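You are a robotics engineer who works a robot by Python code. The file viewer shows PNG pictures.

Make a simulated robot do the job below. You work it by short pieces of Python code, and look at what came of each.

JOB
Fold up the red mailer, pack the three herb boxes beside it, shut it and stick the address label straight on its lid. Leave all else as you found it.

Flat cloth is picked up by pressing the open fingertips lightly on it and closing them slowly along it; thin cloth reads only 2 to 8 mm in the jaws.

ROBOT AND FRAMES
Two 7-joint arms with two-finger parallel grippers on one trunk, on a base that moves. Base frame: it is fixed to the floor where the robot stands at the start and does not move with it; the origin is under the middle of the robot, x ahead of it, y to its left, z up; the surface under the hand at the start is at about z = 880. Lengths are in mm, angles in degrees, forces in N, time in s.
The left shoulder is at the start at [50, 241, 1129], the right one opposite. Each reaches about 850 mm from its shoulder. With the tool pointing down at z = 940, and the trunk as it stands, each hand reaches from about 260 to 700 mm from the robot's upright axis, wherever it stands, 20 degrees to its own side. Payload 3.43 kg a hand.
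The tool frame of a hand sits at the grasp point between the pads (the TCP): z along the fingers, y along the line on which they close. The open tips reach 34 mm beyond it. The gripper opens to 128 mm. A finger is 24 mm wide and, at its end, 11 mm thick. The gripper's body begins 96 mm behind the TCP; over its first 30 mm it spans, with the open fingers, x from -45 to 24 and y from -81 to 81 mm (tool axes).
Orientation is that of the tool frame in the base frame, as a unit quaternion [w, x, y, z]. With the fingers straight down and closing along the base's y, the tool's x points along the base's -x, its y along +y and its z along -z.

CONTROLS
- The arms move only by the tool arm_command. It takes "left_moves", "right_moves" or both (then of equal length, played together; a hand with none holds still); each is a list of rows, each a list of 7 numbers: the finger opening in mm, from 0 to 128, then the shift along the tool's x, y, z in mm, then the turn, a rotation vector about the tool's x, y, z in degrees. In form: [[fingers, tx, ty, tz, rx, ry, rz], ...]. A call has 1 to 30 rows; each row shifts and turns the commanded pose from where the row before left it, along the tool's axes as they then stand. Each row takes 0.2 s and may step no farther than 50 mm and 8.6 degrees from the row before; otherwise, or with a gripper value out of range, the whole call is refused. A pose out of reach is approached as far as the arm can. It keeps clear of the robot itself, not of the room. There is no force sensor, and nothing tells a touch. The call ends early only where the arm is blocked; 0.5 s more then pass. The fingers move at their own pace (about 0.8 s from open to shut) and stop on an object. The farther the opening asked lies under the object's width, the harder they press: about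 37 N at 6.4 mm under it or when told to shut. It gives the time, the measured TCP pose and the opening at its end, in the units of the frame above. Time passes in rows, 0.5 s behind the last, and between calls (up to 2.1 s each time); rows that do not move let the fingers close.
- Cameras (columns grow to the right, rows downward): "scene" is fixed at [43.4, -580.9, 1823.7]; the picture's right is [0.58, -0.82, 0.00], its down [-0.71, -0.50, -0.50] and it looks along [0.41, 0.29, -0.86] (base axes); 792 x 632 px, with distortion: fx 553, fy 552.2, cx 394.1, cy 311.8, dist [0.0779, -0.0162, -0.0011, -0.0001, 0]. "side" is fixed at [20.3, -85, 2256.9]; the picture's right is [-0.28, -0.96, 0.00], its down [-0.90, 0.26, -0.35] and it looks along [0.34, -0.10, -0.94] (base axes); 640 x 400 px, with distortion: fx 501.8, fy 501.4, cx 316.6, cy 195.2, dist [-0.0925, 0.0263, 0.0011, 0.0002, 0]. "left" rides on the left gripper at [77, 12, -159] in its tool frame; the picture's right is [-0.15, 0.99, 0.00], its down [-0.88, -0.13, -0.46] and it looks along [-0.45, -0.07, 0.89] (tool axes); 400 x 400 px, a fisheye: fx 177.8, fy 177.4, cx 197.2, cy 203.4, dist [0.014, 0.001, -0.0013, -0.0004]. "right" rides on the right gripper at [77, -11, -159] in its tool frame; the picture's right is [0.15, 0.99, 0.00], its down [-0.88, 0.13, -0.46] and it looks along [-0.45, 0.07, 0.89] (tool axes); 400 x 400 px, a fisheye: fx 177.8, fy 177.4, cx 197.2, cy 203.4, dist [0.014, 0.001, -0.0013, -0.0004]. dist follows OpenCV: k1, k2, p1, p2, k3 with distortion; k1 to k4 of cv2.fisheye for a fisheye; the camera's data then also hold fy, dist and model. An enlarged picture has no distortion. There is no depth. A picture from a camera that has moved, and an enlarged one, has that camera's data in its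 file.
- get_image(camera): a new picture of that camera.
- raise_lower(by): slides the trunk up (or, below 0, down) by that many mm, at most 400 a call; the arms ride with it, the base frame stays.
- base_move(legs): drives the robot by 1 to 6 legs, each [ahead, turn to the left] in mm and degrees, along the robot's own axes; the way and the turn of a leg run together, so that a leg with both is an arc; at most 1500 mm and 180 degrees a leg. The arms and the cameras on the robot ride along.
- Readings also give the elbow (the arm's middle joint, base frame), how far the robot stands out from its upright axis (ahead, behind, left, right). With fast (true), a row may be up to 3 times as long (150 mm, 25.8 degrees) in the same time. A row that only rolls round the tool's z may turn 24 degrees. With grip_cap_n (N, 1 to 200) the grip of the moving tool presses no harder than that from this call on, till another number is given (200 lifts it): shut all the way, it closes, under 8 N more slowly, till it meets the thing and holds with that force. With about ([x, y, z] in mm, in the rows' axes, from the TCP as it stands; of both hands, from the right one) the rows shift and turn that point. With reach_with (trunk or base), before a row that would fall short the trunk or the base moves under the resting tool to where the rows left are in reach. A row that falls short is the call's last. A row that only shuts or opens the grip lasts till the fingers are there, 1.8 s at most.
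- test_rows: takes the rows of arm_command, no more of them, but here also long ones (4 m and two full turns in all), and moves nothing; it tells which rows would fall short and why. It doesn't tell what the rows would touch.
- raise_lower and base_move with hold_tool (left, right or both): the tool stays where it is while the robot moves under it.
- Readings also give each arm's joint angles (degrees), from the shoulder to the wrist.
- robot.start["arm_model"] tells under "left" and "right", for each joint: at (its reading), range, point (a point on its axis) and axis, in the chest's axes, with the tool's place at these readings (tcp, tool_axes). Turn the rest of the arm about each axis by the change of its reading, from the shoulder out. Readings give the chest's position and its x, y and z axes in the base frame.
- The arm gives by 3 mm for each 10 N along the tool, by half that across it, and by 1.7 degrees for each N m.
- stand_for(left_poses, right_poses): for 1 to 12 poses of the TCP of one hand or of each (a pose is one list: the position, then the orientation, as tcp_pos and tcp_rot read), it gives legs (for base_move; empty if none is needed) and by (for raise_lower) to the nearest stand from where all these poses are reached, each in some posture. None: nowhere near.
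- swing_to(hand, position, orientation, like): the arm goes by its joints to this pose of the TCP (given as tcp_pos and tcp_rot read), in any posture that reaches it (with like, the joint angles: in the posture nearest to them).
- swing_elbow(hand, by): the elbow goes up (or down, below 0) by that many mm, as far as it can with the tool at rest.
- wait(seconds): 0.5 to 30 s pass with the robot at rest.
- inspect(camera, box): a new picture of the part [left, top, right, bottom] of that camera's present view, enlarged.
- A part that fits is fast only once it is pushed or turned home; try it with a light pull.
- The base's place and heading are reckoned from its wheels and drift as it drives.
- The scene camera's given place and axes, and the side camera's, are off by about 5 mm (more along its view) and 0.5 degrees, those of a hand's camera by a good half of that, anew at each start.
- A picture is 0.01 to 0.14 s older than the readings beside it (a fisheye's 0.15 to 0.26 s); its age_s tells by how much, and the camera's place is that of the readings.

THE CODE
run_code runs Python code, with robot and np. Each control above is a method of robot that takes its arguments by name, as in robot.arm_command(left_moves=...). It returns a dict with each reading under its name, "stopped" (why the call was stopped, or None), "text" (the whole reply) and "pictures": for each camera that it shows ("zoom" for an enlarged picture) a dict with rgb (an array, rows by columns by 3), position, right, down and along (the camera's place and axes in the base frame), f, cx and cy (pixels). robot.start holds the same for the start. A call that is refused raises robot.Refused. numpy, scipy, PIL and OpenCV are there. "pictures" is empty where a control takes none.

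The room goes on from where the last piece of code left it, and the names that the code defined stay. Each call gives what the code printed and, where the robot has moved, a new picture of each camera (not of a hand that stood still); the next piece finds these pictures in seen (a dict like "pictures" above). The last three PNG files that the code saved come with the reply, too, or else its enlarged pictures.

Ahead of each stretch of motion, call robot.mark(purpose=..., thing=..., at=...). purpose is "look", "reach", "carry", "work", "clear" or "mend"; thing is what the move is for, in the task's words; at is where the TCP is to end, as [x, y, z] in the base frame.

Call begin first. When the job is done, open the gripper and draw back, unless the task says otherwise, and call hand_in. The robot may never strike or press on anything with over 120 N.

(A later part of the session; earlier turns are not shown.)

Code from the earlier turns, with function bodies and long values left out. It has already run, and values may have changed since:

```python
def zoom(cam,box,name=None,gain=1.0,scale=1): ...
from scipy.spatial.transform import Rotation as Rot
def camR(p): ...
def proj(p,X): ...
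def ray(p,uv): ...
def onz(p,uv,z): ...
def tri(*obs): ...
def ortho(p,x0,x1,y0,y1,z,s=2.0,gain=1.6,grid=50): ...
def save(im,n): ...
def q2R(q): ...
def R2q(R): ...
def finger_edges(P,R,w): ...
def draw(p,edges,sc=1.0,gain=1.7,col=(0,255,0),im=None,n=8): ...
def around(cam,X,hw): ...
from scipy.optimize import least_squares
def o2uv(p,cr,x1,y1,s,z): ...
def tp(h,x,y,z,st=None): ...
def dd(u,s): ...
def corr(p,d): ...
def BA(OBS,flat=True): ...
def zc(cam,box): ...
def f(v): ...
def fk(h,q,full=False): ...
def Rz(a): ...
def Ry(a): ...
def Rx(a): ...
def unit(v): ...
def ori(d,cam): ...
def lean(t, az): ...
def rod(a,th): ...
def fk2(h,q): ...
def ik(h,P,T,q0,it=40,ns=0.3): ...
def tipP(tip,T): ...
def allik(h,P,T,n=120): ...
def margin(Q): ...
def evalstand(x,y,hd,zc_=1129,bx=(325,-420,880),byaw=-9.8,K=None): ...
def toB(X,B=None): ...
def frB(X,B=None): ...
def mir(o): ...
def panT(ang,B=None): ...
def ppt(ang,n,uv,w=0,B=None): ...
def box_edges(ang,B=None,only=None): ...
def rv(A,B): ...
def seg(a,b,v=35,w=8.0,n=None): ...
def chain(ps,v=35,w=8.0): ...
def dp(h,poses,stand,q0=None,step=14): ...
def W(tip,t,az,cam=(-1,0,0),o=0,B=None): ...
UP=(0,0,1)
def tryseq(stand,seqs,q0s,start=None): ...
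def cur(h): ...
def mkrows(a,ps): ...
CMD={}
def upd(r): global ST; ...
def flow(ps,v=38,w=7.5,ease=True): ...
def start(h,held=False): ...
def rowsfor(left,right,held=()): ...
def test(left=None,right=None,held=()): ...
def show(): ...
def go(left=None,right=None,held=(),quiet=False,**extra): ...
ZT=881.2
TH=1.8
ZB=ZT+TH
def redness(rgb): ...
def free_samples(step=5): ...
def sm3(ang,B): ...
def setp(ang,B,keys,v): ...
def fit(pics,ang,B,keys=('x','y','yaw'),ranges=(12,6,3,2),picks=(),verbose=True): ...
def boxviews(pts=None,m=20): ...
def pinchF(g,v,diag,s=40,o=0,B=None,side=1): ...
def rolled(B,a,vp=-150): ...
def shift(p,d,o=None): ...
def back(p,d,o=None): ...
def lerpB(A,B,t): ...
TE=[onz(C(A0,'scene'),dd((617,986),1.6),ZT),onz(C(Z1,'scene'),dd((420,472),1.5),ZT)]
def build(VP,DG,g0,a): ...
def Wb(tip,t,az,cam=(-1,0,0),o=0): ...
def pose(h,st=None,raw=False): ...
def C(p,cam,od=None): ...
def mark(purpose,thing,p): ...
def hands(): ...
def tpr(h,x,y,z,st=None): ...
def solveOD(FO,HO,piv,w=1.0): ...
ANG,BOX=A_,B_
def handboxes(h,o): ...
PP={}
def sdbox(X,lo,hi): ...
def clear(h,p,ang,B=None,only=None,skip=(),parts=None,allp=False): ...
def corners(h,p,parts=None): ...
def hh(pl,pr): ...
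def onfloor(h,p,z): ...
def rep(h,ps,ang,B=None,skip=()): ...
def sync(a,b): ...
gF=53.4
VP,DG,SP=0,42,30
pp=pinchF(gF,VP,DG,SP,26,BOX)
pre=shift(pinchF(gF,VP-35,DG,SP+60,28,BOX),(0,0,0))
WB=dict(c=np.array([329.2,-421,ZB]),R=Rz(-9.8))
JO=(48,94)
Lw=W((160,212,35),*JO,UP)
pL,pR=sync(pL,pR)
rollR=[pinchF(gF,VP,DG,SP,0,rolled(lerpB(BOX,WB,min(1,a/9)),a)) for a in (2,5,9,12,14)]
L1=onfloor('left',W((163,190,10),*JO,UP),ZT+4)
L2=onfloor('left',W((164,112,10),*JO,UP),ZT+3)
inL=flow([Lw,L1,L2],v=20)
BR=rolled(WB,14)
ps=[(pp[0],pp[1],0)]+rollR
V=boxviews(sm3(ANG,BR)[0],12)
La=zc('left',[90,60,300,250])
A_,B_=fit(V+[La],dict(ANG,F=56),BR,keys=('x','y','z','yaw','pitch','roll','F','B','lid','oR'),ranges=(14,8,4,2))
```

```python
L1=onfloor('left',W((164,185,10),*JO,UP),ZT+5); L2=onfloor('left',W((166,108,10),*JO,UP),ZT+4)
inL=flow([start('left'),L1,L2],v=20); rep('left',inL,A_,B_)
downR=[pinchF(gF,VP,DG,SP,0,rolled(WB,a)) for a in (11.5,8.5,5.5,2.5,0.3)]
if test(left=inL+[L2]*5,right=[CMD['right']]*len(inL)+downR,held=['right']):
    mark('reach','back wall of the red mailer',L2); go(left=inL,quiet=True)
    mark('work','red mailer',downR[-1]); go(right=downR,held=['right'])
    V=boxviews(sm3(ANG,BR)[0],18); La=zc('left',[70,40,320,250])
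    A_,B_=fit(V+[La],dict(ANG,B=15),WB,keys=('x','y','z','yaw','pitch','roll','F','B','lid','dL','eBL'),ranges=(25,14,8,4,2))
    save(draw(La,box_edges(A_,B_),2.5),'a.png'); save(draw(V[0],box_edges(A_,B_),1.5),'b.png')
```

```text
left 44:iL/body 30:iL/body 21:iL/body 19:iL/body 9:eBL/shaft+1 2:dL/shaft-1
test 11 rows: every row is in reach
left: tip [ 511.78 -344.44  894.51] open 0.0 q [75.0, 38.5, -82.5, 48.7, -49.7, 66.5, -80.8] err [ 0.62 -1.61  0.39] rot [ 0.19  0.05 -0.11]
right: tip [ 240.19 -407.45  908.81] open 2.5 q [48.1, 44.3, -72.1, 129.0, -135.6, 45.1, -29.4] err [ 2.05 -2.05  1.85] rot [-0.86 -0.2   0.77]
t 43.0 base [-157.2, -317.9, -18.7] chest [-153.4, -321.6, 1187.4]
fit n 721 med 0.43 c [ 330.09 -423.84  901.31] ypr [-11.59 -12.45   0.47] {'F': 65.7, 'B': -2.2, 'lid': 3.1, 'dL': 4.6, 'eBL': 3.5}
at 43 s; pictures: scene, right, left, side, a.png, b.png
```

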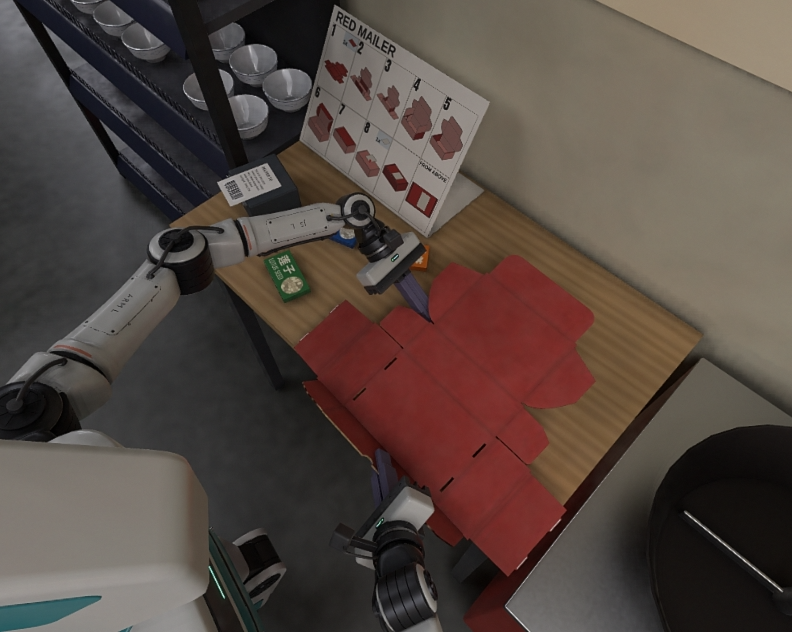

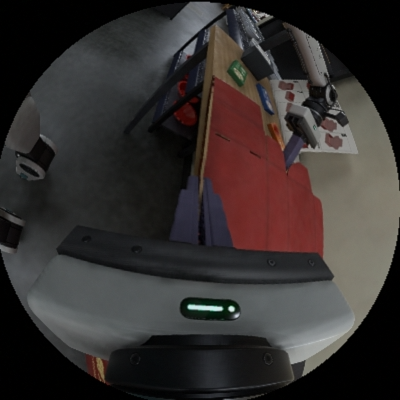

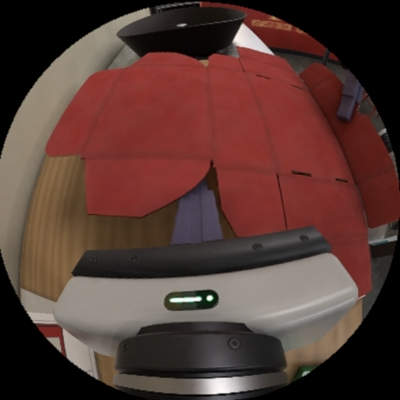

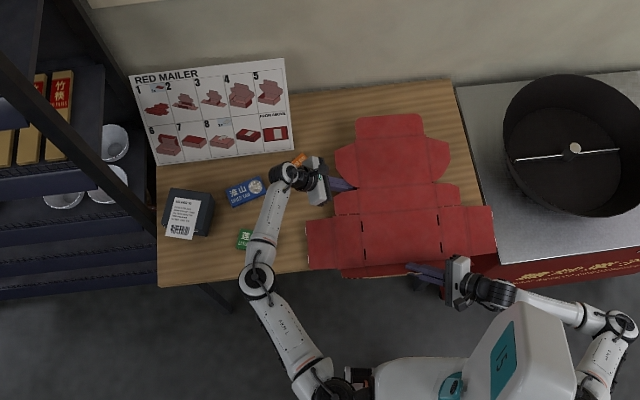

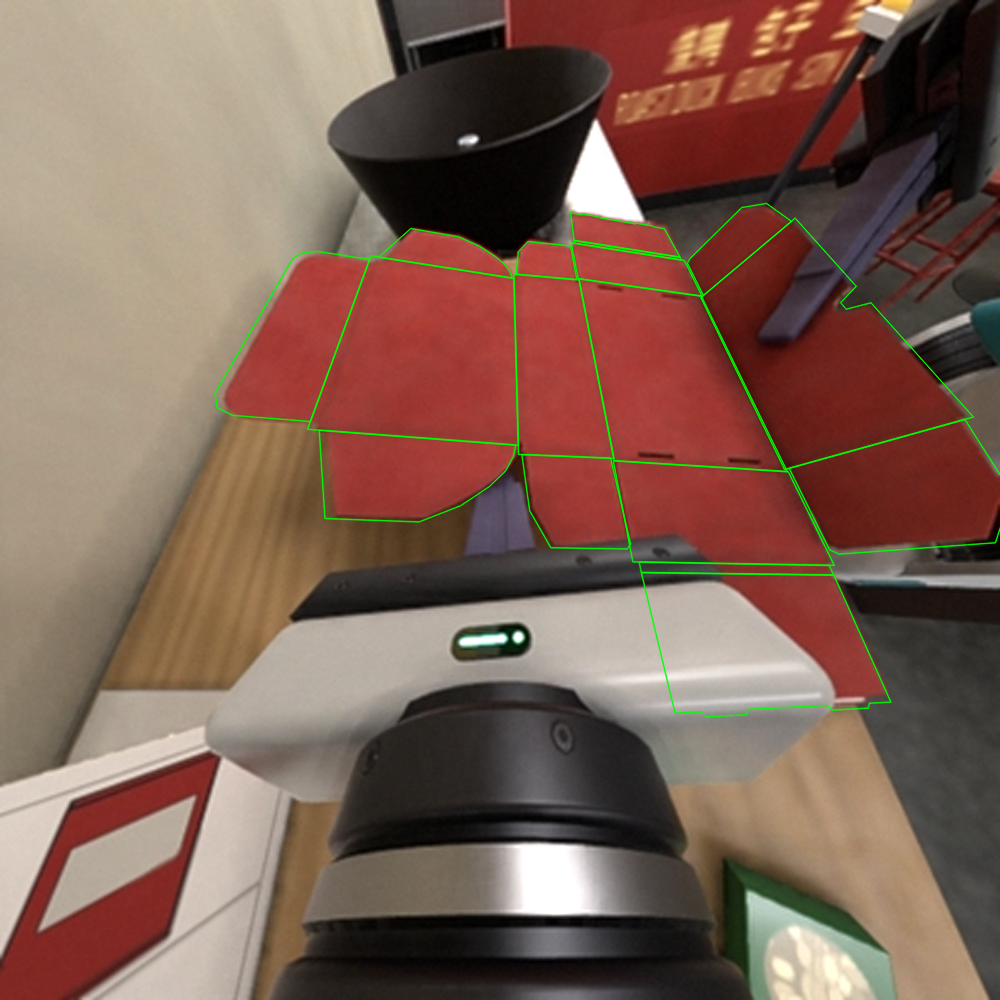

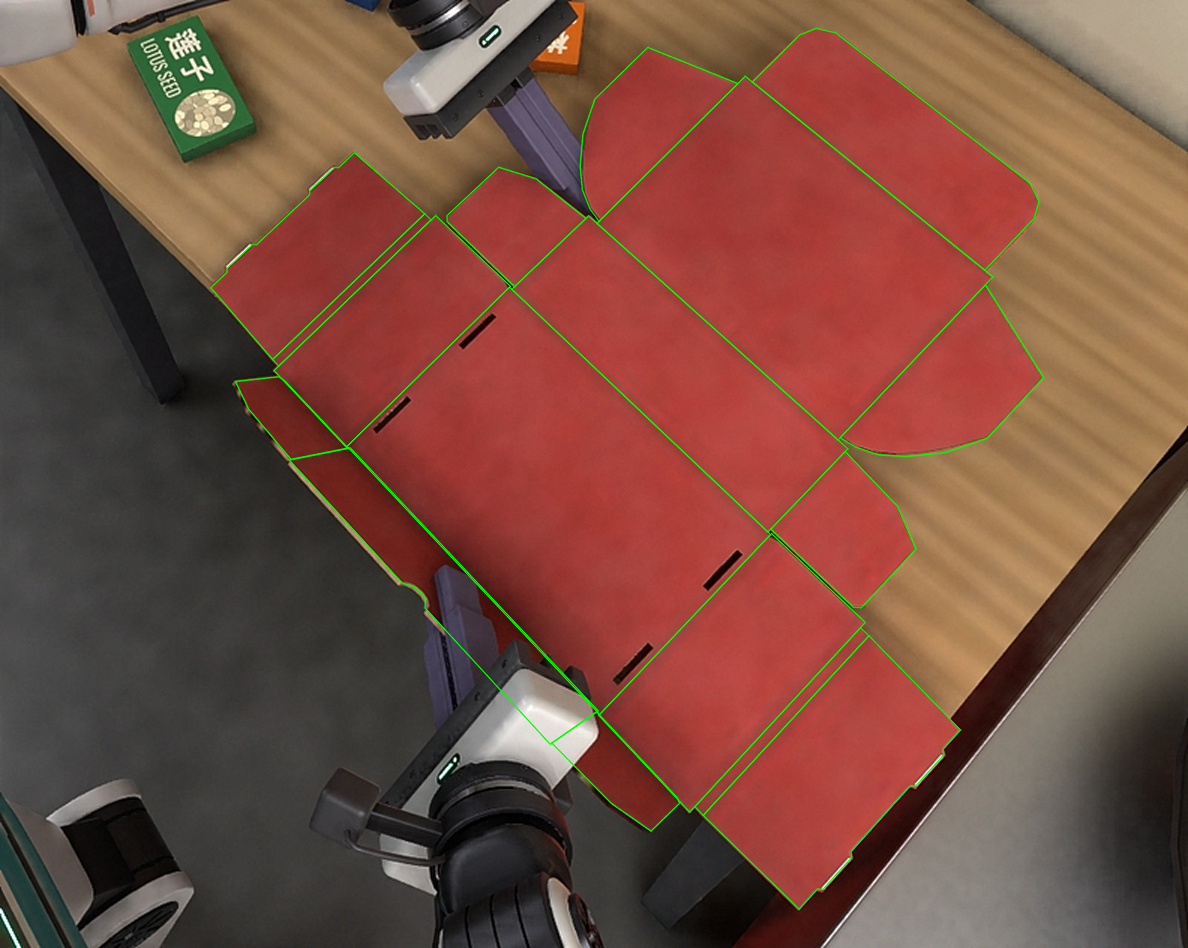

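```python
AP,BP=A_,B_
FB=dict(c=np.array([331.0,-424,ZB]),R=Rz(-11.2))
def place(h,T,o,pan,uv,ang,B,panels,side=-1,parts=('fin','shaft'),gap=0.0):
    "put the fingertip against panel pan at flat coords uv; side -1: outer face"
    R,t=panT(ang,B)[pan]; X=R@np.array([uv[0],uv[1],-TH/2])+t; n=R[:,2]*side
    d=60.0
    for _ in range(40):
        c=clear(h,(X+n*d,T,o),ang,B,only=panels,parts=parts)[0]-gap
        if abs(c)<0.15: break
        d-=c*0.9
    return (X+n*d,T,o)
def backpath(bs,B):
    out=[]
    for b in bs:
        s=np.interp(b,[25,60,85,160],[88,64,55,56]); v=np.interp(b,[25,60,85,120],[108,100,84,78])
        T=B['R']@ori(lean(np.interp(b,[25,80,150],[48,48,36]),np.interp(b,[25,75,150],[94,82,82])),UP)
        out.append(place('left',T,0,'B',(74.5+s,v),dict(F=53,B=b),B,['B','eBL','lid','dL']))
    return out
bs=list(range(33,146,7)); bp=backpath(bs,FB)
for b,p in zip(bs,bp): print(b,toB(p[0],FB),clear('left',p,dict(F=53,B=b),FB),clear('left',p,dict(F=53,B=b),FB,parts=('body','bump','cam','brk')))
print(toB(CMD['left'][0],FB))
pinR=onfloor('right',W((0,0,10),45,186,(-1,0,-1),100,FB),ZB-6.5)
print(toB(corners('right',pinR,'fin')[np.argsort(corners('right',pinR,'fin')[:,2])[:4]],FB))
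for b in (110,120,130,140,150): print(b,clear('right',pinR,dict(F=53,B=b),FB,skip=['base']))
```

```text
33 [174.64 106.17  -3.6 ] (0.08418541319075634, 'dL', 'shaft+1') (22.050024965951742, 'dL', 'body')
40 [170.19 104.57   5.97] (0.1304160979840162, 'dL', 'shaft+1') (18.478252964148467, 'dL', 'body')
47 [164.58 102.97  14.8 ] (0.09908650320849899, 'dL', 'shaft+1') (16.05245769255617, 'dL', 'body')
54 [156.37 101.37  23.81] (0.09139991192982266, 'dL', 'shaft+1') (14.346533502385897, 'dL', 'body')
61 [145.53  99.36  32.49] (0.05228267865148983, 'dL', 'shaft+1') (12.624998166967135, 'dL', 'body')
68 [134.    94.88  40.98] (0.09322614716262412, 'dL', 'shaft+1') (8.85034722577572, 'dL', 'body')
75 [117.66  90.4   48.2 ] (0.05848149273303038, 'dL', 'shaft+1') (4.978778053103553, 'dL', 'body')
82 [101.33  85.92  51.96] (0.03739907038840895, 'dL', 'shaft+1') (0.4862813743688569, 'dL', 'body')
89 [90.55 83.31 53.88] (-2.4573512271124414, 'dL', 'body') (-2.4573512271124414, 'dL', 'body')
96 [80.41 82.11 55.17] (-3.5741082459156295, 'dL', 'body') (-3.5741082459156295, 'dL', 'body')
103 [73.57 80.91 55.58] (-4.714416009111327, 'dL', 'body') (-4.714416009111327, 'dL', 'body')
110 [67.32 79.71 55.37] (-4.38180748132819, 'dL', 'body') (-4.38180748132819, 'dL', 'body')
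117 [60.01 78.51 53.93] (0.055593567549813705, 'B', 'fin+1') (7.589982353701638, 'dL', 'body')
124 [53.94 78.   52.2 ] (0.09248232556423364, 'B', 'fin+1') (21.645916168332906, 'dL', 'body')
131 [46.71 78.   48.63] (0.12562371509984016, 'B', 'fin+1') (33.36214333787114, 'dL', 'body')
138 [40.79 78.   44.91] (0.07934596583006326, 'B', 'fin+1') (45.26461449404956, 'dL', 'body')
145 [35.12 78.   40.14] (0.07173320978876097, 'B', 'fin+1') (56.857617822564954, 'dL', 'body')
[160.96 114.62  11.12]
[[ -5.32 -60.84  -6.5 ]
 [ -5.9  -49.87  -5.93]
 [-11.12  49.86  -0.7 ]
 [-11.7   60.83  -0.12]]
110 (23.886330872473046, 'F', 'body')
120 (23.886330872473046, 'F', 'body')
130 (12.044437688682363, 'lid', 'bump')
140 (-18.952905927926558, 'tuck', 'flange')
150 (-20.916754074457867, 'tuck', 'flange')
at 43 s; pictures: none, as the robot has not moved
```

```python
pinR=onfloor('right',W((2,0,10),50,180,(-1,0,-1),100,FB),ZB-7)
print(toB(corners('right',pinR,'fin')[np.argsort(corners('right',pinR,'fin')[:,2])[:4]],FB))
for b in (110,130,140,150): print(b,clear('right',pinR,dict(F=53,B=b),FB,skip=['base']))
a=CMD['right']; o1=(a[0],a[1],26)
r1=pinchF(gF,VP-30,DG,SP+56,30,WB)
r1=shift(r1,(6,0,4))
r2=W((-60,-18,92),45,212,(-1,0.6,-0.4),70,FB)
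r3=shift(pinR,(-8,0,45))
pR=[o1]+flow([o1,r1,r2,r3,shift(pinR,(0,0,20))],v=30)+seg(shift(pinR,(0,0,20)),pinR,5)
rep('right',pR,AP,BP)
if test(right=pR,held=['right']):
    mark('reach','base of the red mailer',pinR); go(right=pR,held=['right'])
    V=boxviews(sm3(dict(F=53,B=30),FB)[0],18); La=zc('left',[70,40,320,250])
    A_,B_=fit(V+[La],dict(F=53,B=30),FB,keys=('x','y','yaw','pitch','F','B','lid','dL','eBL'),ranges=(25,14,8,4,2))
    save(draw(La,box_edges(A_,B_),2.5),'a.png'); save(draw(V[0],box_edges(A_,B_),1.5),'b.png')
```

```text
[[ -5.71  61.    -7.  ]
 [ -5.71  50.    -7.  ]
 [ -5.71 -61.    -7.  ]
 [ -5.71 -50.    -7.  ]]
110 (12.341706440941536, 'F', 'body')
130 (12.341706440941536, 'F', 'body')
140 (-8.666916260701777, 'lid', 'bump')
150 (-26.7249444839966, 'tuck', 'flange')
right 8:F/fin+1 11:F/fin+1 12:F/fin-1 11:F/fin-1 10:F/fin-1 7:F/fin-1 4:F/fin-1 0:F/fin-1 2:F/fin-1 7:F/fin-1 17:F/fin-1 27:F/fin-1 34:F/shaft-1 40:F/shaft-1 45:F/shaft-1 39:base/fin-1 32:base/fin-1 26:base/fin-1 14:base/fin+1 -3:base/fin+1 -6:base/fin-1 -6:base/fin-1 -6:base/fin-1 -6:base/fin-1
test 24 rows: every row is in reach
left: tip [ 510.67 -344.81  892.76] open 0.0 q [75.2, 38.3, -82.6, 48.7, -49.8, 66.7, -80.7] err [-0.5  -1.97 -1.35] rot [ 0.14 -0.28 -0.04]
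right: tip [ 334.98 -424.03  894.19] open 99.5 q [82.6, 5.7, -107.6, 110.2, -153.9, 88.3, -72.8] err [2.02 0.36 9.  ] rot [-0.05 -1.31  0.13]
t 48.7 base [-157.2, -317.9, -18.7] chest [-153.8, -322.3, 1187.1]
fit n 691 med 0.33 c [ 332.6 -430.2  883. ] ypr [-13.21  -3.33   0.  ] {'F': 54.0, 'B': 11.0, 'lid': 3.7, 'dL': 14.7, 'eBL': 3.1}
at 49 s; pictures: scene, right, side, a.png, b.png
```

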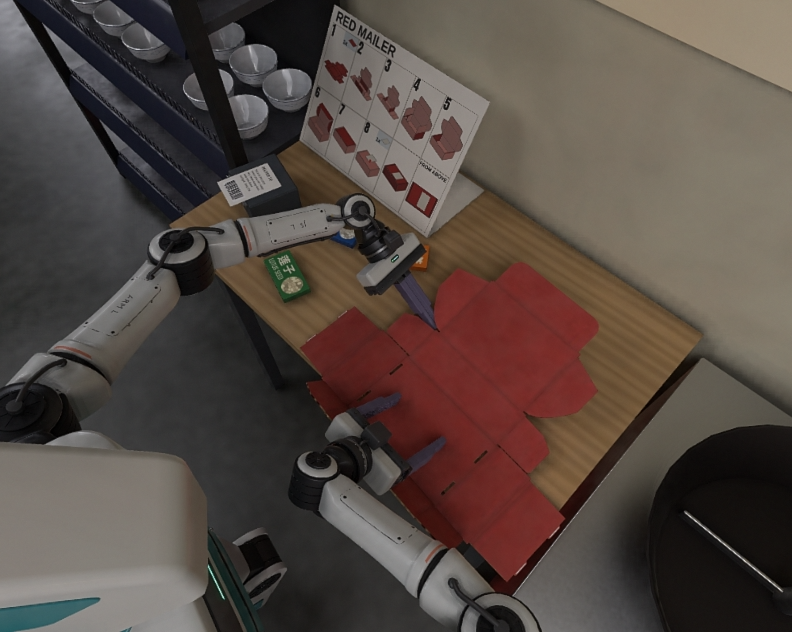

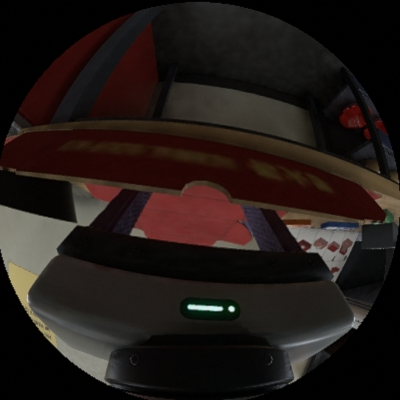

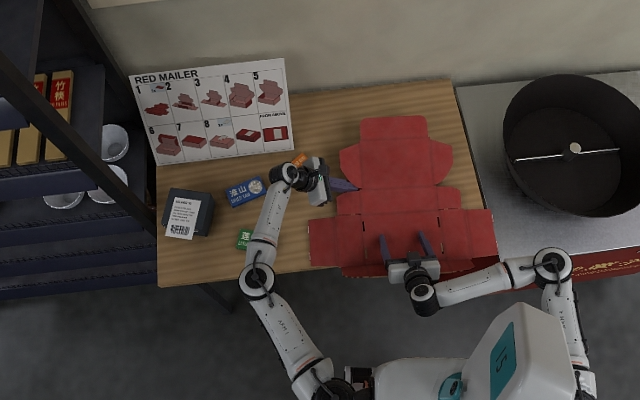

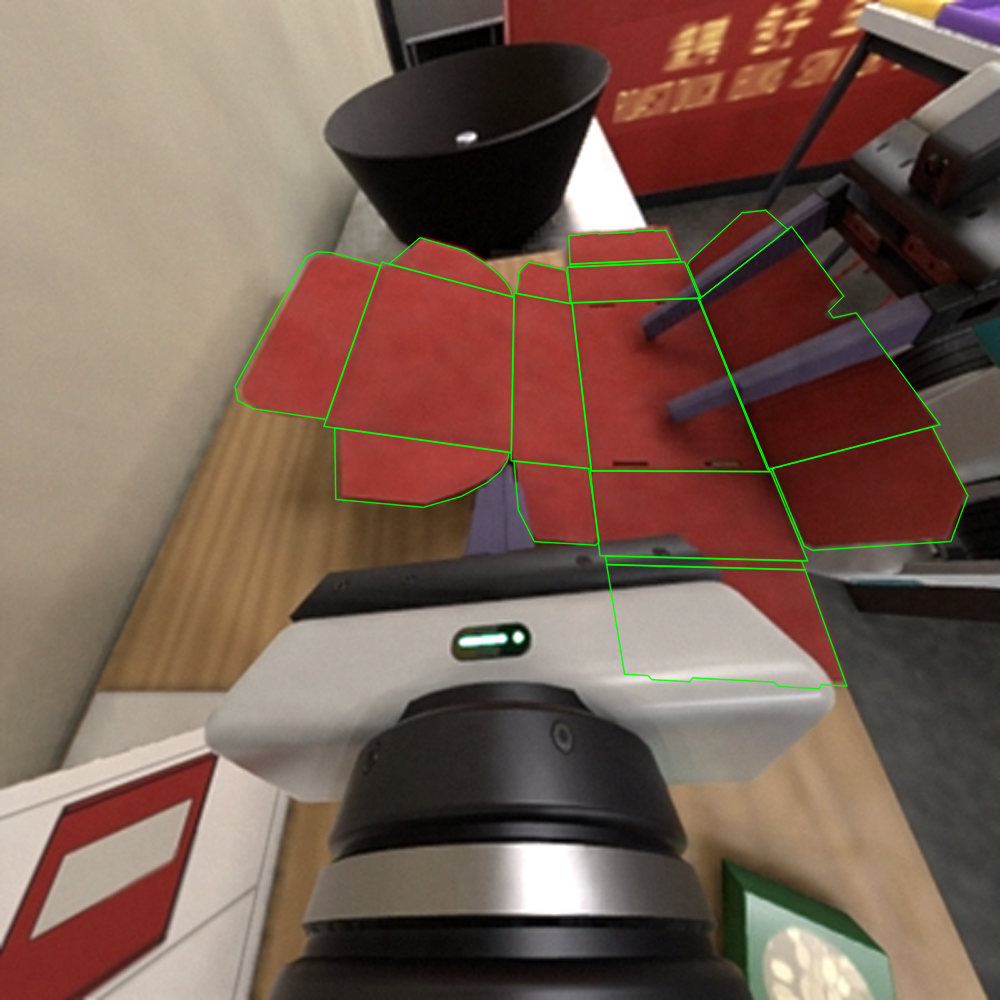

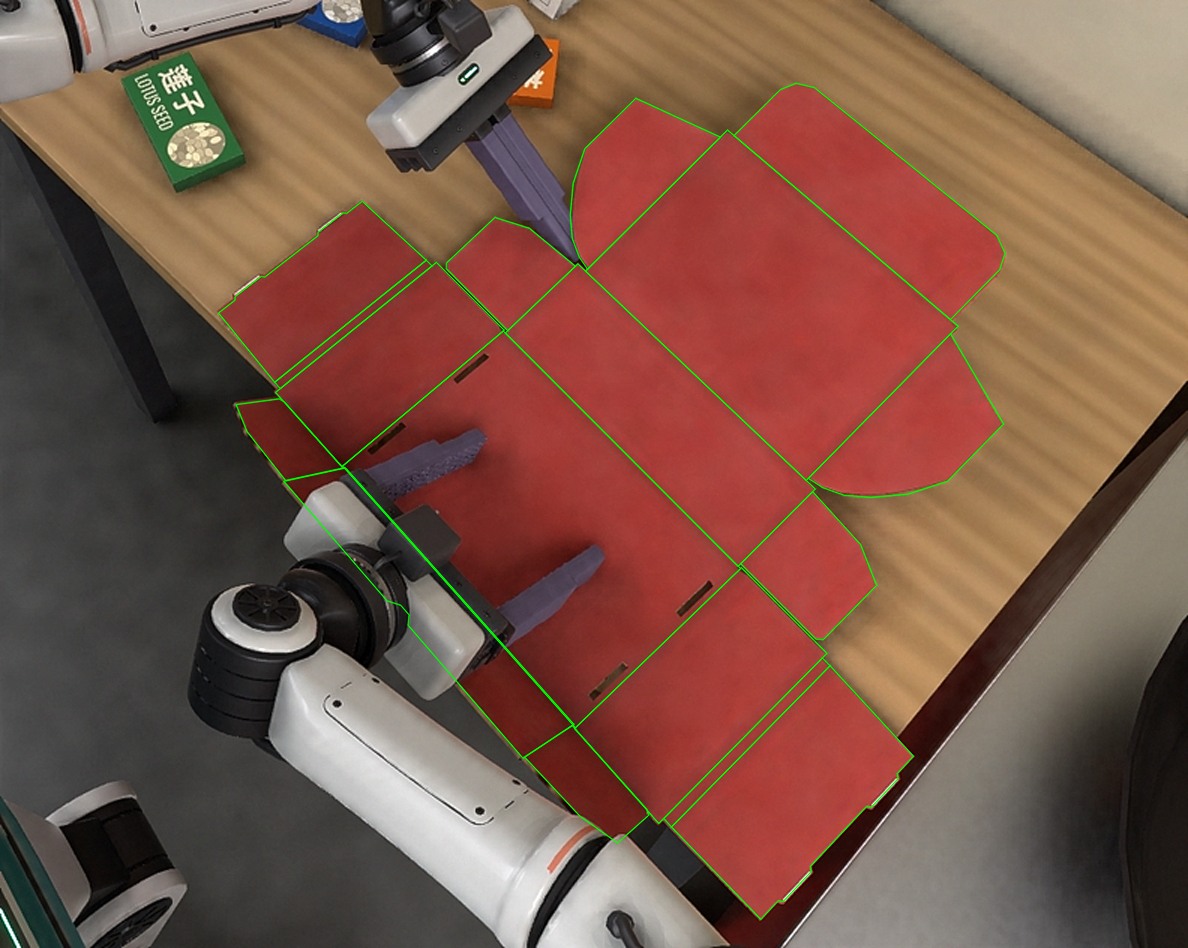

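```python
A_,B_=fit(V+[La],A_,B_,keys=('x','y','z','yaw','pitch','roll','F','B','lid','dL','eBL'),ranges=(4,2))
FB=dict(c=np.array([B_['c'][0],B_['c'][1],ZB]),R=Rz(Rot.from_matrix(B_['R']).as_euler('ZYX',degrees=True)[0]))
def backpath(bs,B):
    out=[]
    for b in bs:
        s=np.interp(b,[25,45,62,80,160],[84,70,58,55,56]); v=np.interp(b,[25,60,85,115,135],[104,96,90,90,76])
        T=B['R']@ori(lean(np.interp(b,[25,80,110,150],[48,52,50,36]),np.interp(b,[25,75,150],[94,83,83])),UP)
        out.append(place('left',T,0,'B',(74.5+s,v),dict(F=53,B=b,dL=float(np.interp(b,[25,70,90],[15,12,5]))),B,['B','eBL','lid','dL']))
    return out
bs=list(range(36,146,6)); bp=backpath(bs,FB)
print(toB(CMD['left'][0],FB))
for b,p in zip(bs,bp): print(b,toB(p[0],FB),clear('left',p,dict(F=53,B=b),FB)[1:],end='; ')
k=bs.index(96)+1
if test(left=seg(CMD['left'],bp[0],8)+bp[1:],held=['left']):
    ps=seg(CMD['left'],bp[0],8)+bp[1:k]
    mark('work','back wall of the red mailer',ps[-1]); go(left=ps,held=['left'])
    V=boxviews(sm3(dict(F=53,B=96),FB)[0],18)
    A_,B_=fit(V,dict(F=53,B=95,dL=8),FB,keys=('x','y','yaw','F','B','lid','dL','eBL','tuck'),ranges=(25,14,8,4,2))
    save(draw(V[1],box_edges(A_,B_),2),'a.png'); save(draw(V[0],box_edges(A_,B_),1.5),'b.png')
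```

```text
fit n 691 med 0.32 c [ 332.34 -430.11  883.63] ypr [-13.23  -4.01   0.04] {'F': 54.9, 'B': 8.9, 'lid': 5.3, 'dL': 14.5, 'eBL': 2.3}
[154.11 125.88  11.12]
36 [161.47 101.49   9.2 ] ('dL', 'shaft-1'); 42 [156.38 100.11  15.91] ('dL', 'shaft+1'); 48 [149.83  98.74  22.62] ('dL', 'shaft+1'); 54 [141.74  97.37  28.92] ('dL', 'shaft+1'); 60 [132.17  96.    34.4 ] ('dL', 'shaft+1'); 66 [122.3   94.56  40.58] ('dL', 'shaft+1'); 72 [113.17  93.12  45.77] ('dL', 'shaft+1'); 78 [104.48  91.68  49.3 ] ('dL', 'shaft+1'); 84 [96.34 90.24 52.16] ('dL', 'shaft+1'); 90 [87.58 90.   54.23] ('dL', 'shaft+1'); 96 [80.49 90.   55.23] ('B', 'fin+1'); 102 [75.32 90.   55.78] ('B', 'fin+1'); 108 [69.49 90.   55.67] ('B', 'fin+1'); 114 [64.31 90.   55.23] ('B', 'fin+1'); 120 [57.62 86.5  53.44] ('B', 'fin+1'); 126 [52.55 82.3  51.85] ('B', 'fin+1'); 132 [46.44 78.1  48.72] ('B', 'fin+1'); 138 [41.03 76.   45.21] ('B', 'fin+1'); 144 [36.73 76.   42.04] ('B', 'fin+1'); test 22 rows: every row is in reach
left: tip [ 435.69 -360.16  943.28] open 0.0 q [78.0, 43.3, -82.5, 62.7, -47.3, 72.4, -81.9] err [4.4  0.76 5.05] rot [ 0.69 -0.28 -0.16]
right: tip [ 335.02 -423.07  892.51] open 99.5 q [82.5, 5.7, -107.6, 110.0, -153.6, 88.0, -72.9] err [2.06 1.32 7.31] rot [ 0.08 -0.92  0.05]
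t 52.0 base [-157.2, -317.9, -18.7] chest [-153.9, -322.4, 1187.8]
fit n 251 med 0.93 c [ 321.27 -449.25  883.  ] ypr [-13.33   0.     0.  ] {'F': 41.8, 'B': 85.9, 'dL': 14.3, 'lid': 14.9, 'eBL': -1.4, 'tuck': -38.1}
at 52 s; pictures: scene, left, side, a.png, b.png
```

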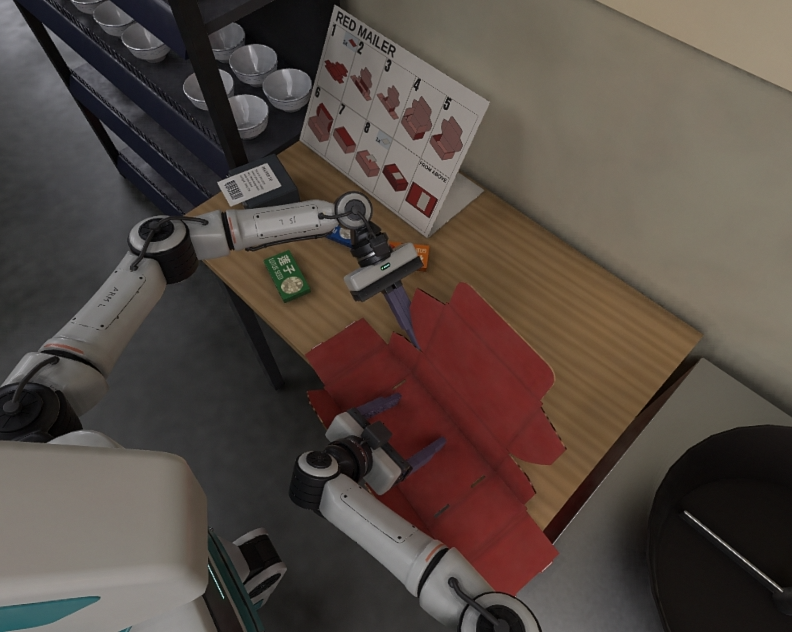

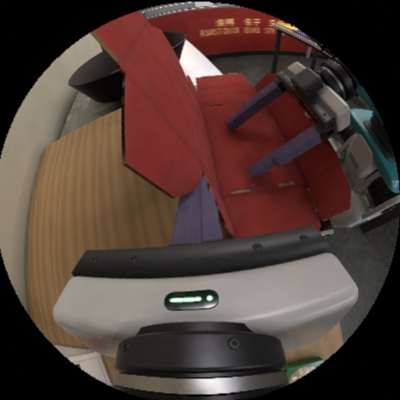

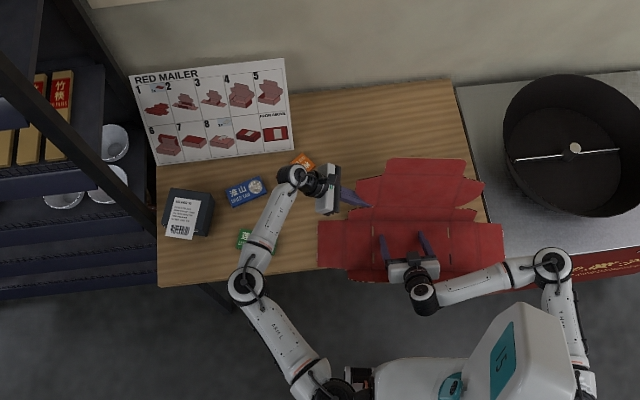

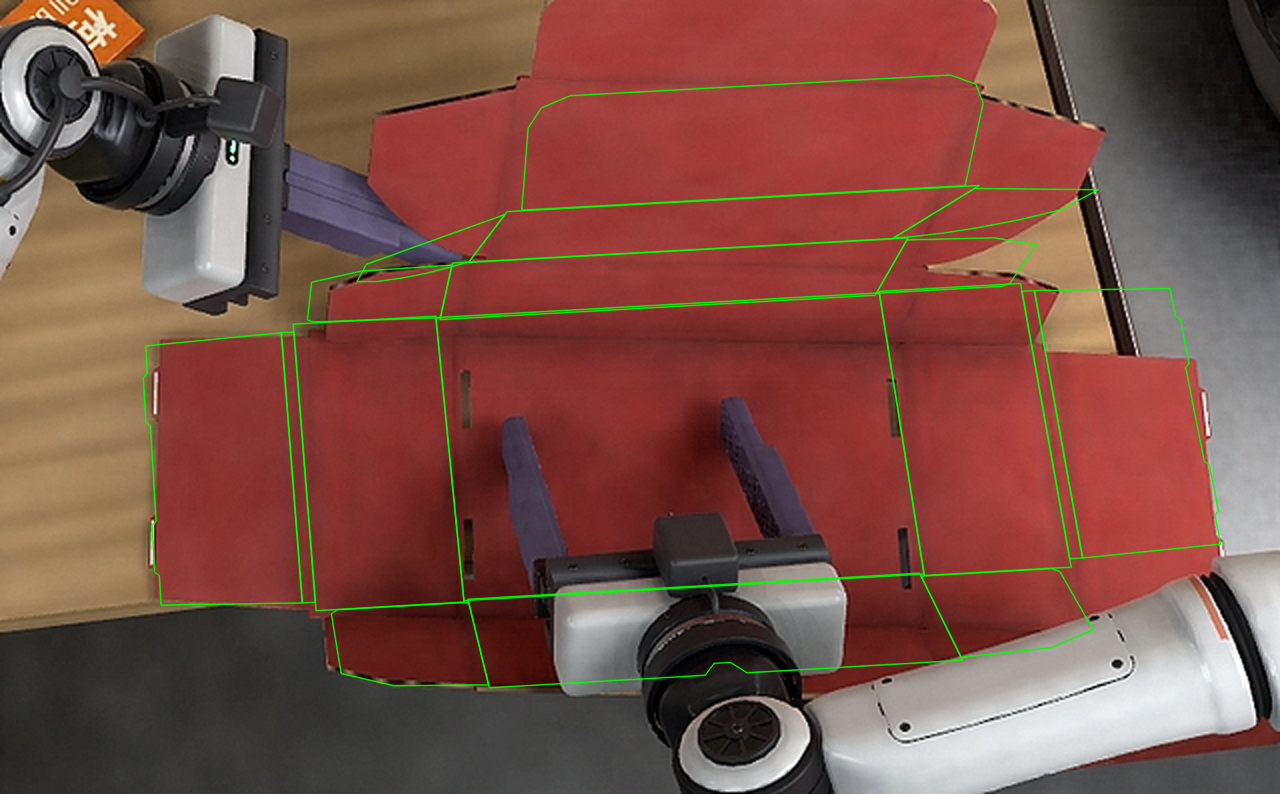

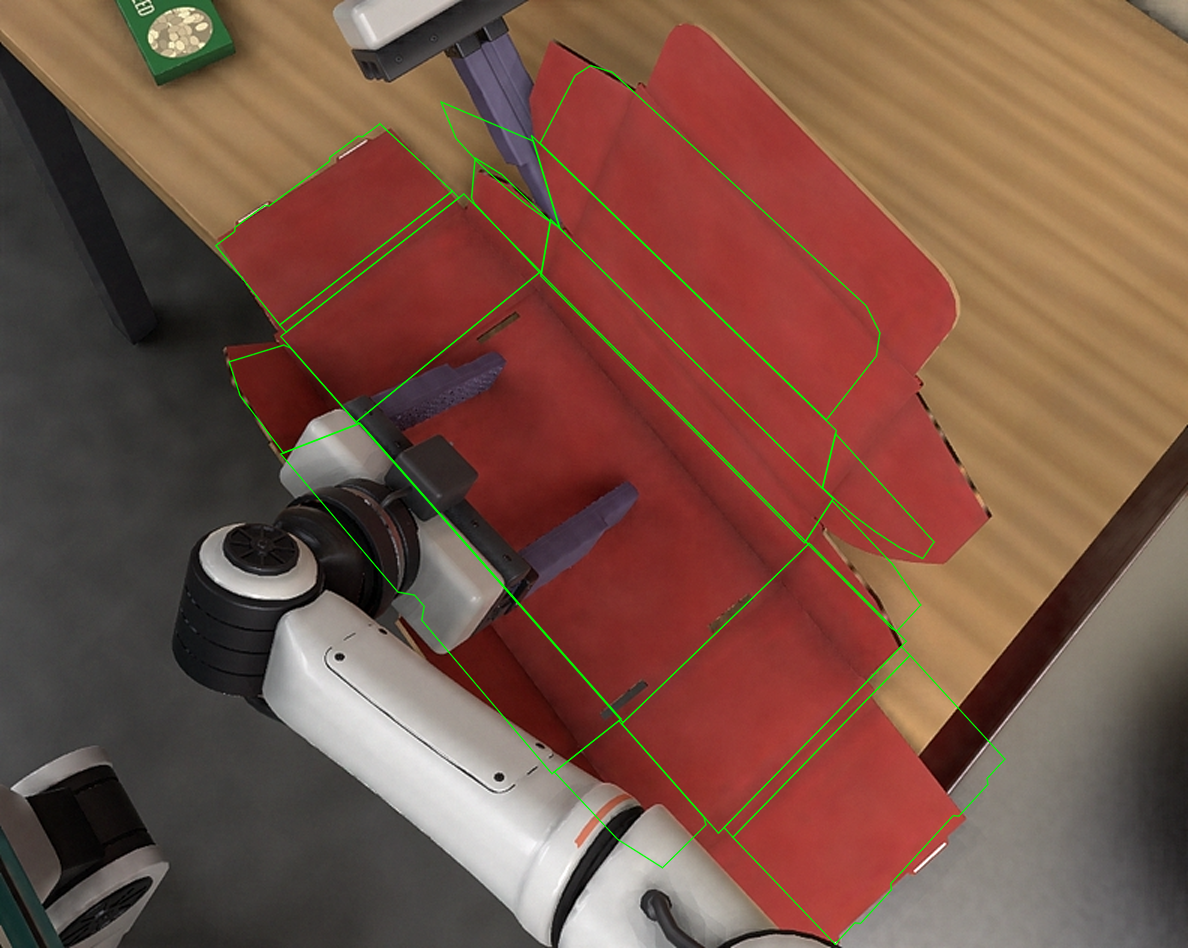

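```python
def pk(p,sc,lst): return [(p,n,uv,dd(px,sc)) for n,uv,px in lst]
def fitp(picks,ang,B,keys):
    def res(v):
        a,b=setp(ang,B,keys,v); r=[]
        for p,n,uvb,px in picks:
            Y=ppt(a,n,uvb,0,b); r.append((proj(p,Y)-px)*np.linalg.norm(Y-p['position'])/p['f'])
        return np.concatenate(r+[np.array(v)*0.01])
    s=least_squares(res,np.zeros(len(keys)),loss='soft_l1'); a,b=setp(ang,B,keys,s.x)
    print('picks res',np.round(s.fun[:-len(keys)],1)); print('c',b['c'],'ypr',Rot.from_matrix(b['R']).as_euler('ZYX',degrees=True),{k:round(float(v),1) for k,v in a.items()}); return a,b
PK=pk(V[1],2,[('base',(39,109.5),(465,400)),('base',(-39,109.5),(468,549)),('base',(39,-109.5),(893,408)),('base',(-39,-109.5),(904,558)),('lid',(292.3,105.5),(519,77)),('dL',(262.5,169),(374,115)),('dR',(262.5,-169),(1104,129)),('eBR',(129,-182.3),(1057,290)),('eBL',(129,182.3),(331,287))])+pk(V[0],1.5,[('base',(39,109.5),(498,327)),('base',(39,-109.5),(730,614)),('base',(-39,-109.5),(624,699)),('lid',(292.3,105.5),(641,84)),('lid',(292.3,-105.5),(920,382)),('dL',(262.5,169),(556,41)),('dR',(262.5,-169),(991,516)),('eBR',(129,-182.3),(901,645))])
A_,B_=fitp(PK,dict(F=53,B=70),FB,('x','y','z','yaw','pitch','B','lid','dL','eBL'))
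La=zc('left',[140,110,280,260])
A_,B_=fit(V+[La],A_,B_,keys=('x','y','z','yaw','pitch','F','B','lid','dL','eBL','tuck'),ranges=(4,2),picks=PK)
print('L tip',toB(cur('left')[0],B_),clear('left',cur('left'),A_,B_,allp=True)[:4]); print('R tip',toB(cur('right')[0],B_),'table edge',toB(TE[0],B_),toB(TE[1],B_))
save(draw(La,box_edges(A_,B_)+hands(),2.5),'a.png'); save(draw(V[0],box_edges(A_,B_)+[tuple(TE)],1.5),'b.png')
Z=zc('scene',[375,290,455,370]); save(draw(Z,hands(),1.3),'c.png')
```

```text
picks res [-0.3 -0.2 -0.4 -0.6 -0.1  0.4  0.2 -0.3 -1.2 -0.  -0.8 -0.5  0.2 -0.2 -0.2 -0.4 -0.8  0.1  0.1  0.8  0.1  0.3 -0.   0.4 -0.5 -0.4  1.2  1.7 -1.7 -0.8  0.5
  0.9  0.3  0.9]
c [ 303.58 -446.54  881.56] ypr [-17.98   0.9    0.  ] {'F': 53.0, 'B': 76.2, 'lid': 0.3, 'dL': 0.0, 'eBL': 6.6}
fit n 600 med 0.36 c [ 303.13 -446.26  883.4 ] ypr [-17.88  -0.93   0.  ] {'F': 52.0, 'B': 76.1, 'lid': -1.8, 'dL': -0.5, 'eBL': 5.9, 'tuck': 0.8}
L tip [100.67 122.65  58.25] [(-2.0954469531207756, 'eBL', 'fin+1'), (-0.8823121212946742, 'dL', 'fin+1'), (1.0573617787546024, 'B', 'fin+1'), (9.073570331619335, 'lid', 'fin+1')]
R tip [23.38 31.86  8.73] table edge [   3.59 -234.31   -2.25] [-130.78  708.63   -0.1 ]
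at 52 s; pictures: a.png, b.png, c.png
```

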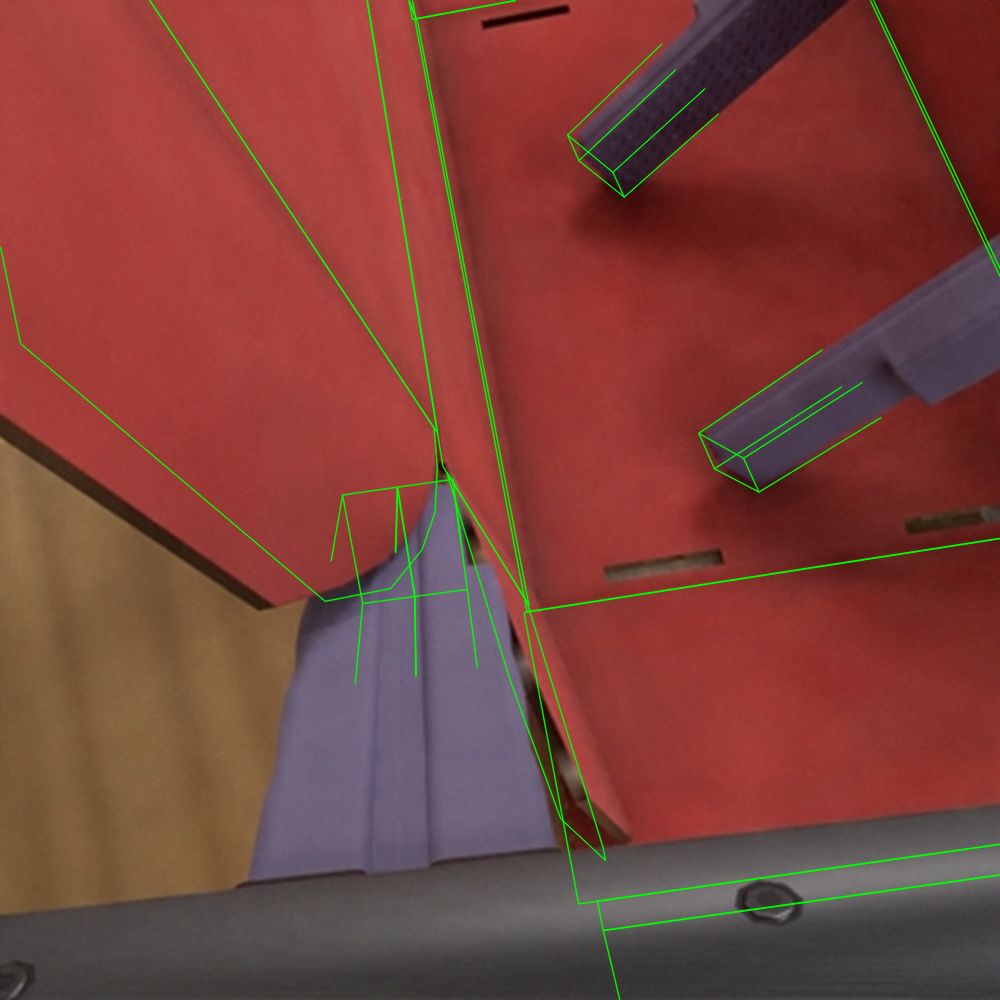

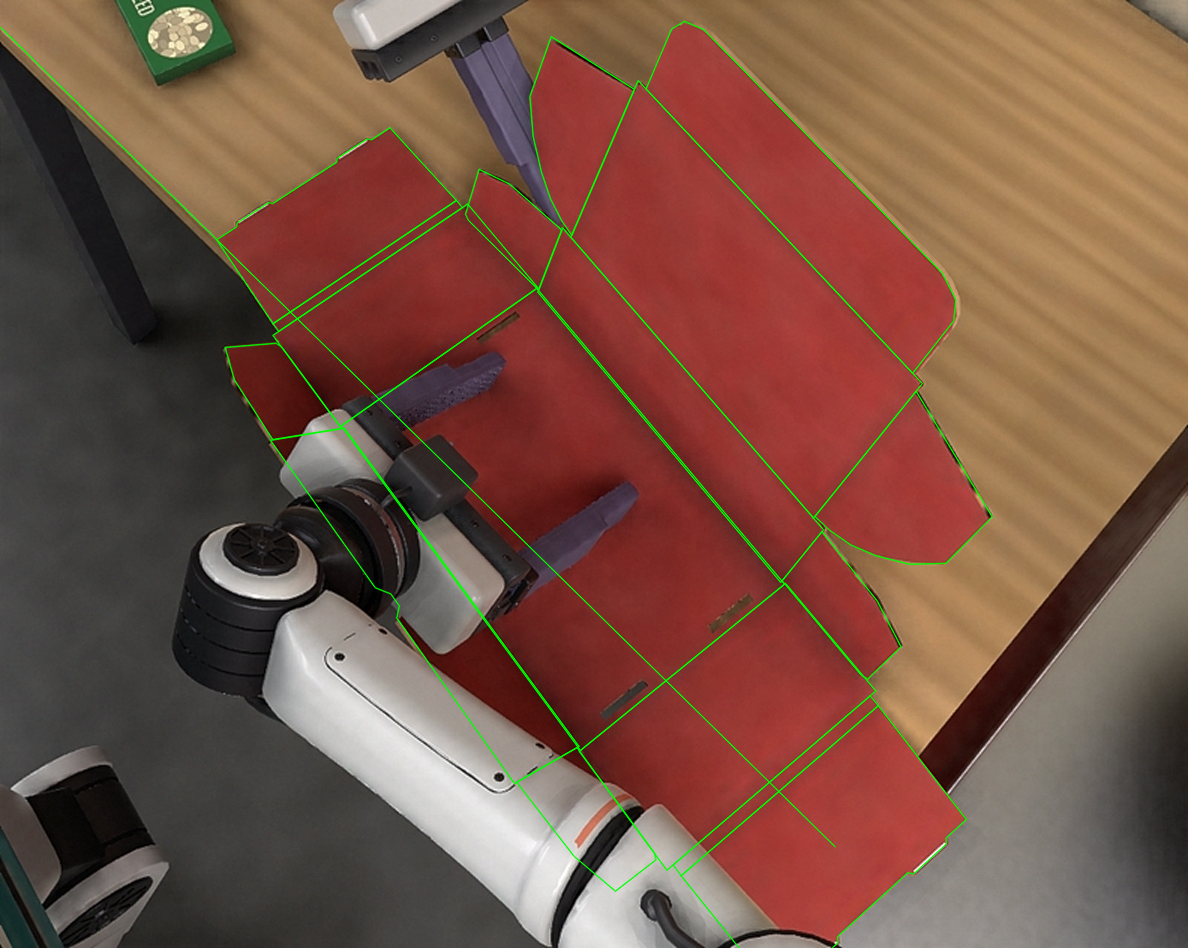

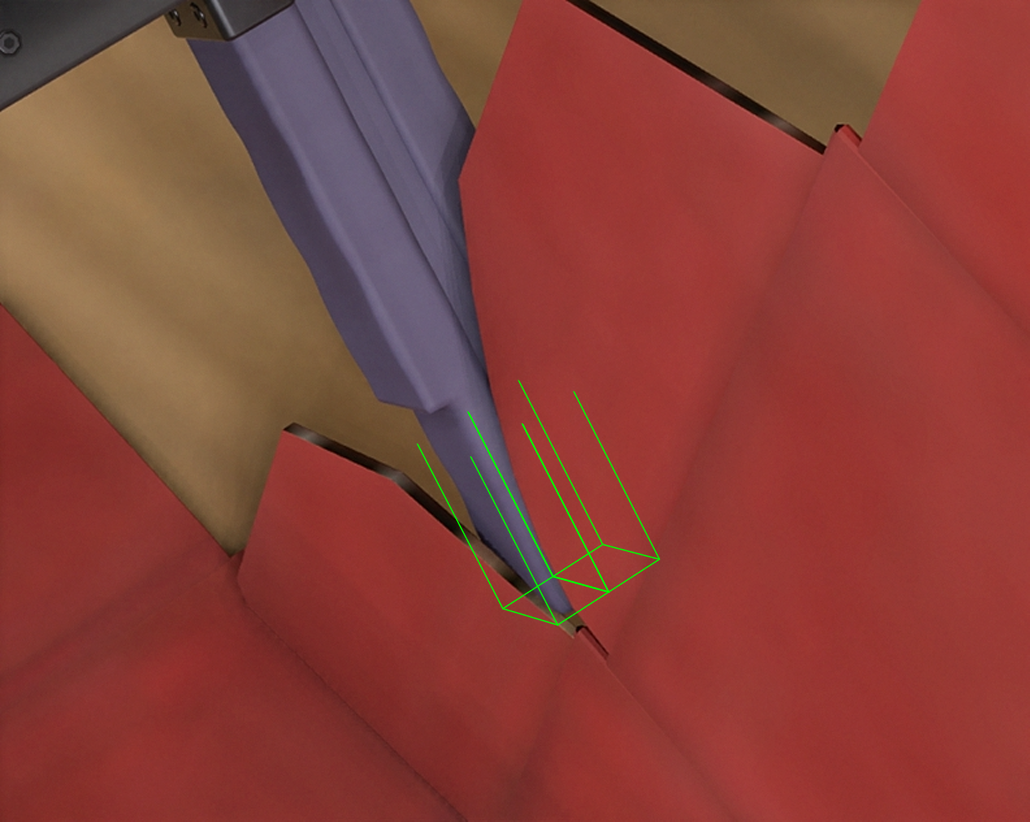

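```python
TH=2.4; ZT=ZB-TH
for n in PP: PP[n][:,2]=-TH/2
def flat(B): return dict(c=np.array([B['c'][0],B['c'][1],ZB]),R=Rz(Rot.from_matrix(B['R']).as_euler('ZYX',degrees=True)[0]))
BOX=flat(B_); ANG=dict(F=53,B=76)
a=cur('left'); a=(a[0],a[1],0)
print(toB(a[0]),BOX['R'].T@-a[1][:,2])
def about(p,pt,axis,deg,turn=None):
    R=rod(unit(axis),np.radians(deg)); R2=R if turn is None else rod(unit(axis),np.radians(turn))
    return (pt+R@(p[0]-pt),R2@p[1],p[2])
def rollz(p,deg): return (p[0],p[1]@Rz(deg),p[2])
T1=BOX['R']@ori(lean(50,87),(0.18,0,1))
ps=[back(a,2)]
bs=[80,86,92,98,103,108]
for i,b in enumerate(bs):
    T=a[1]@Rot.from_rotvec(rv(a[1],T1)*min(1,(i+1)/3),degrees=True).as_matrix()
    ps.append(place('left',T,0,'B',(74.5+np.interp(b,[76,100],[61,56]),np.interp(b,[76,98,108],[124,123,119])),dict(B=b,eBL=6),BOX,['B','eBL']))
for v in (112,104,96,88):
    ps.append(place('left',T1,0,'B',(74.5+54,v),dict(B=109+(112-v)/8),BOX,['B']))
for p in ps: print(toB(p[0]),end=' ')
print(); print(clear('left',ps[-1],dict(B=112),BOX,allp=True)[:3])
if test(left=ps,held=['left']):
    mark('mend','back wall of the red mailer',ps[-1]); go(left=ps,held=['left'])
    V=boxviews(sm3(dict(F=53,B=110),BOX)[0],18); La=zc('left',[100,60,320,260])
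    A_,B_=fit(V+[La],dict(F=53,B=110),BOX,keys=('x','y','yaw','B','lid'),ranges=(14,8,4,2))
    save(draw(La,box_edges(A_,B_),2.5),'a.png'); save(draw(V[0],box_edges(A_,B_),1.5),'b.png')
    print(toB(cur('left')[0],B_))
```

```text
[ 99.71 122.65  60.28] [0.02 0.77 0.63]
[ 99.75 124.2   61.55] [ 97.68 123.82  55.81] [ 89.78 123.55  56.79] [ 85.25 123.27  56.88] [ 79.75 123.    56.51] [ 74.78 121.    56.34] [ 70.7  119.    56.45] [ 68.99 112.    54.01] [ 71.05 104.    55.01] [70.1  96.   54.95] [69.11 88.   54.86] 
[(0.06701053520272948, 'B', 'fin+1'), (2.840409618543915, 'dL', 'body'), (6.367416069342959, 'eBL', 'fin+1')]
test 11 rows: every row is in reach
left: tip [ 400.21 -380.68  939.41] open 0.0 q [78.6, 45.7, -84.9, 74.2, -49.0, 66.1, -62.6] err [4.29 3.05 1.54] rot [ 0.59 -0.27 -0.09]
right: tip [ 334.5  -424.93  891.72] open 99.3 q [82.6, 5.6, -107.7, 110.0, -153.6, 88.3, -73.0] err [ 1.54 -0.54  6.53] rot [ 0.34 -0.95 -0.2 ]
t 54.5 base [-157.2, -317.9, -18.7] chest [-153.8, -322.3, 1187.7]
fit n 202 med 0.9 c [ 300.17 -447.55  883.  ] ypr [-20.13   0.     0.  ] {'F': 53.0, 'B': 102.6, 'lid': 13.6}
[70.9  97.21 56.41]
at 54 s; pictures: scene, left, side, a.png, b.png
```

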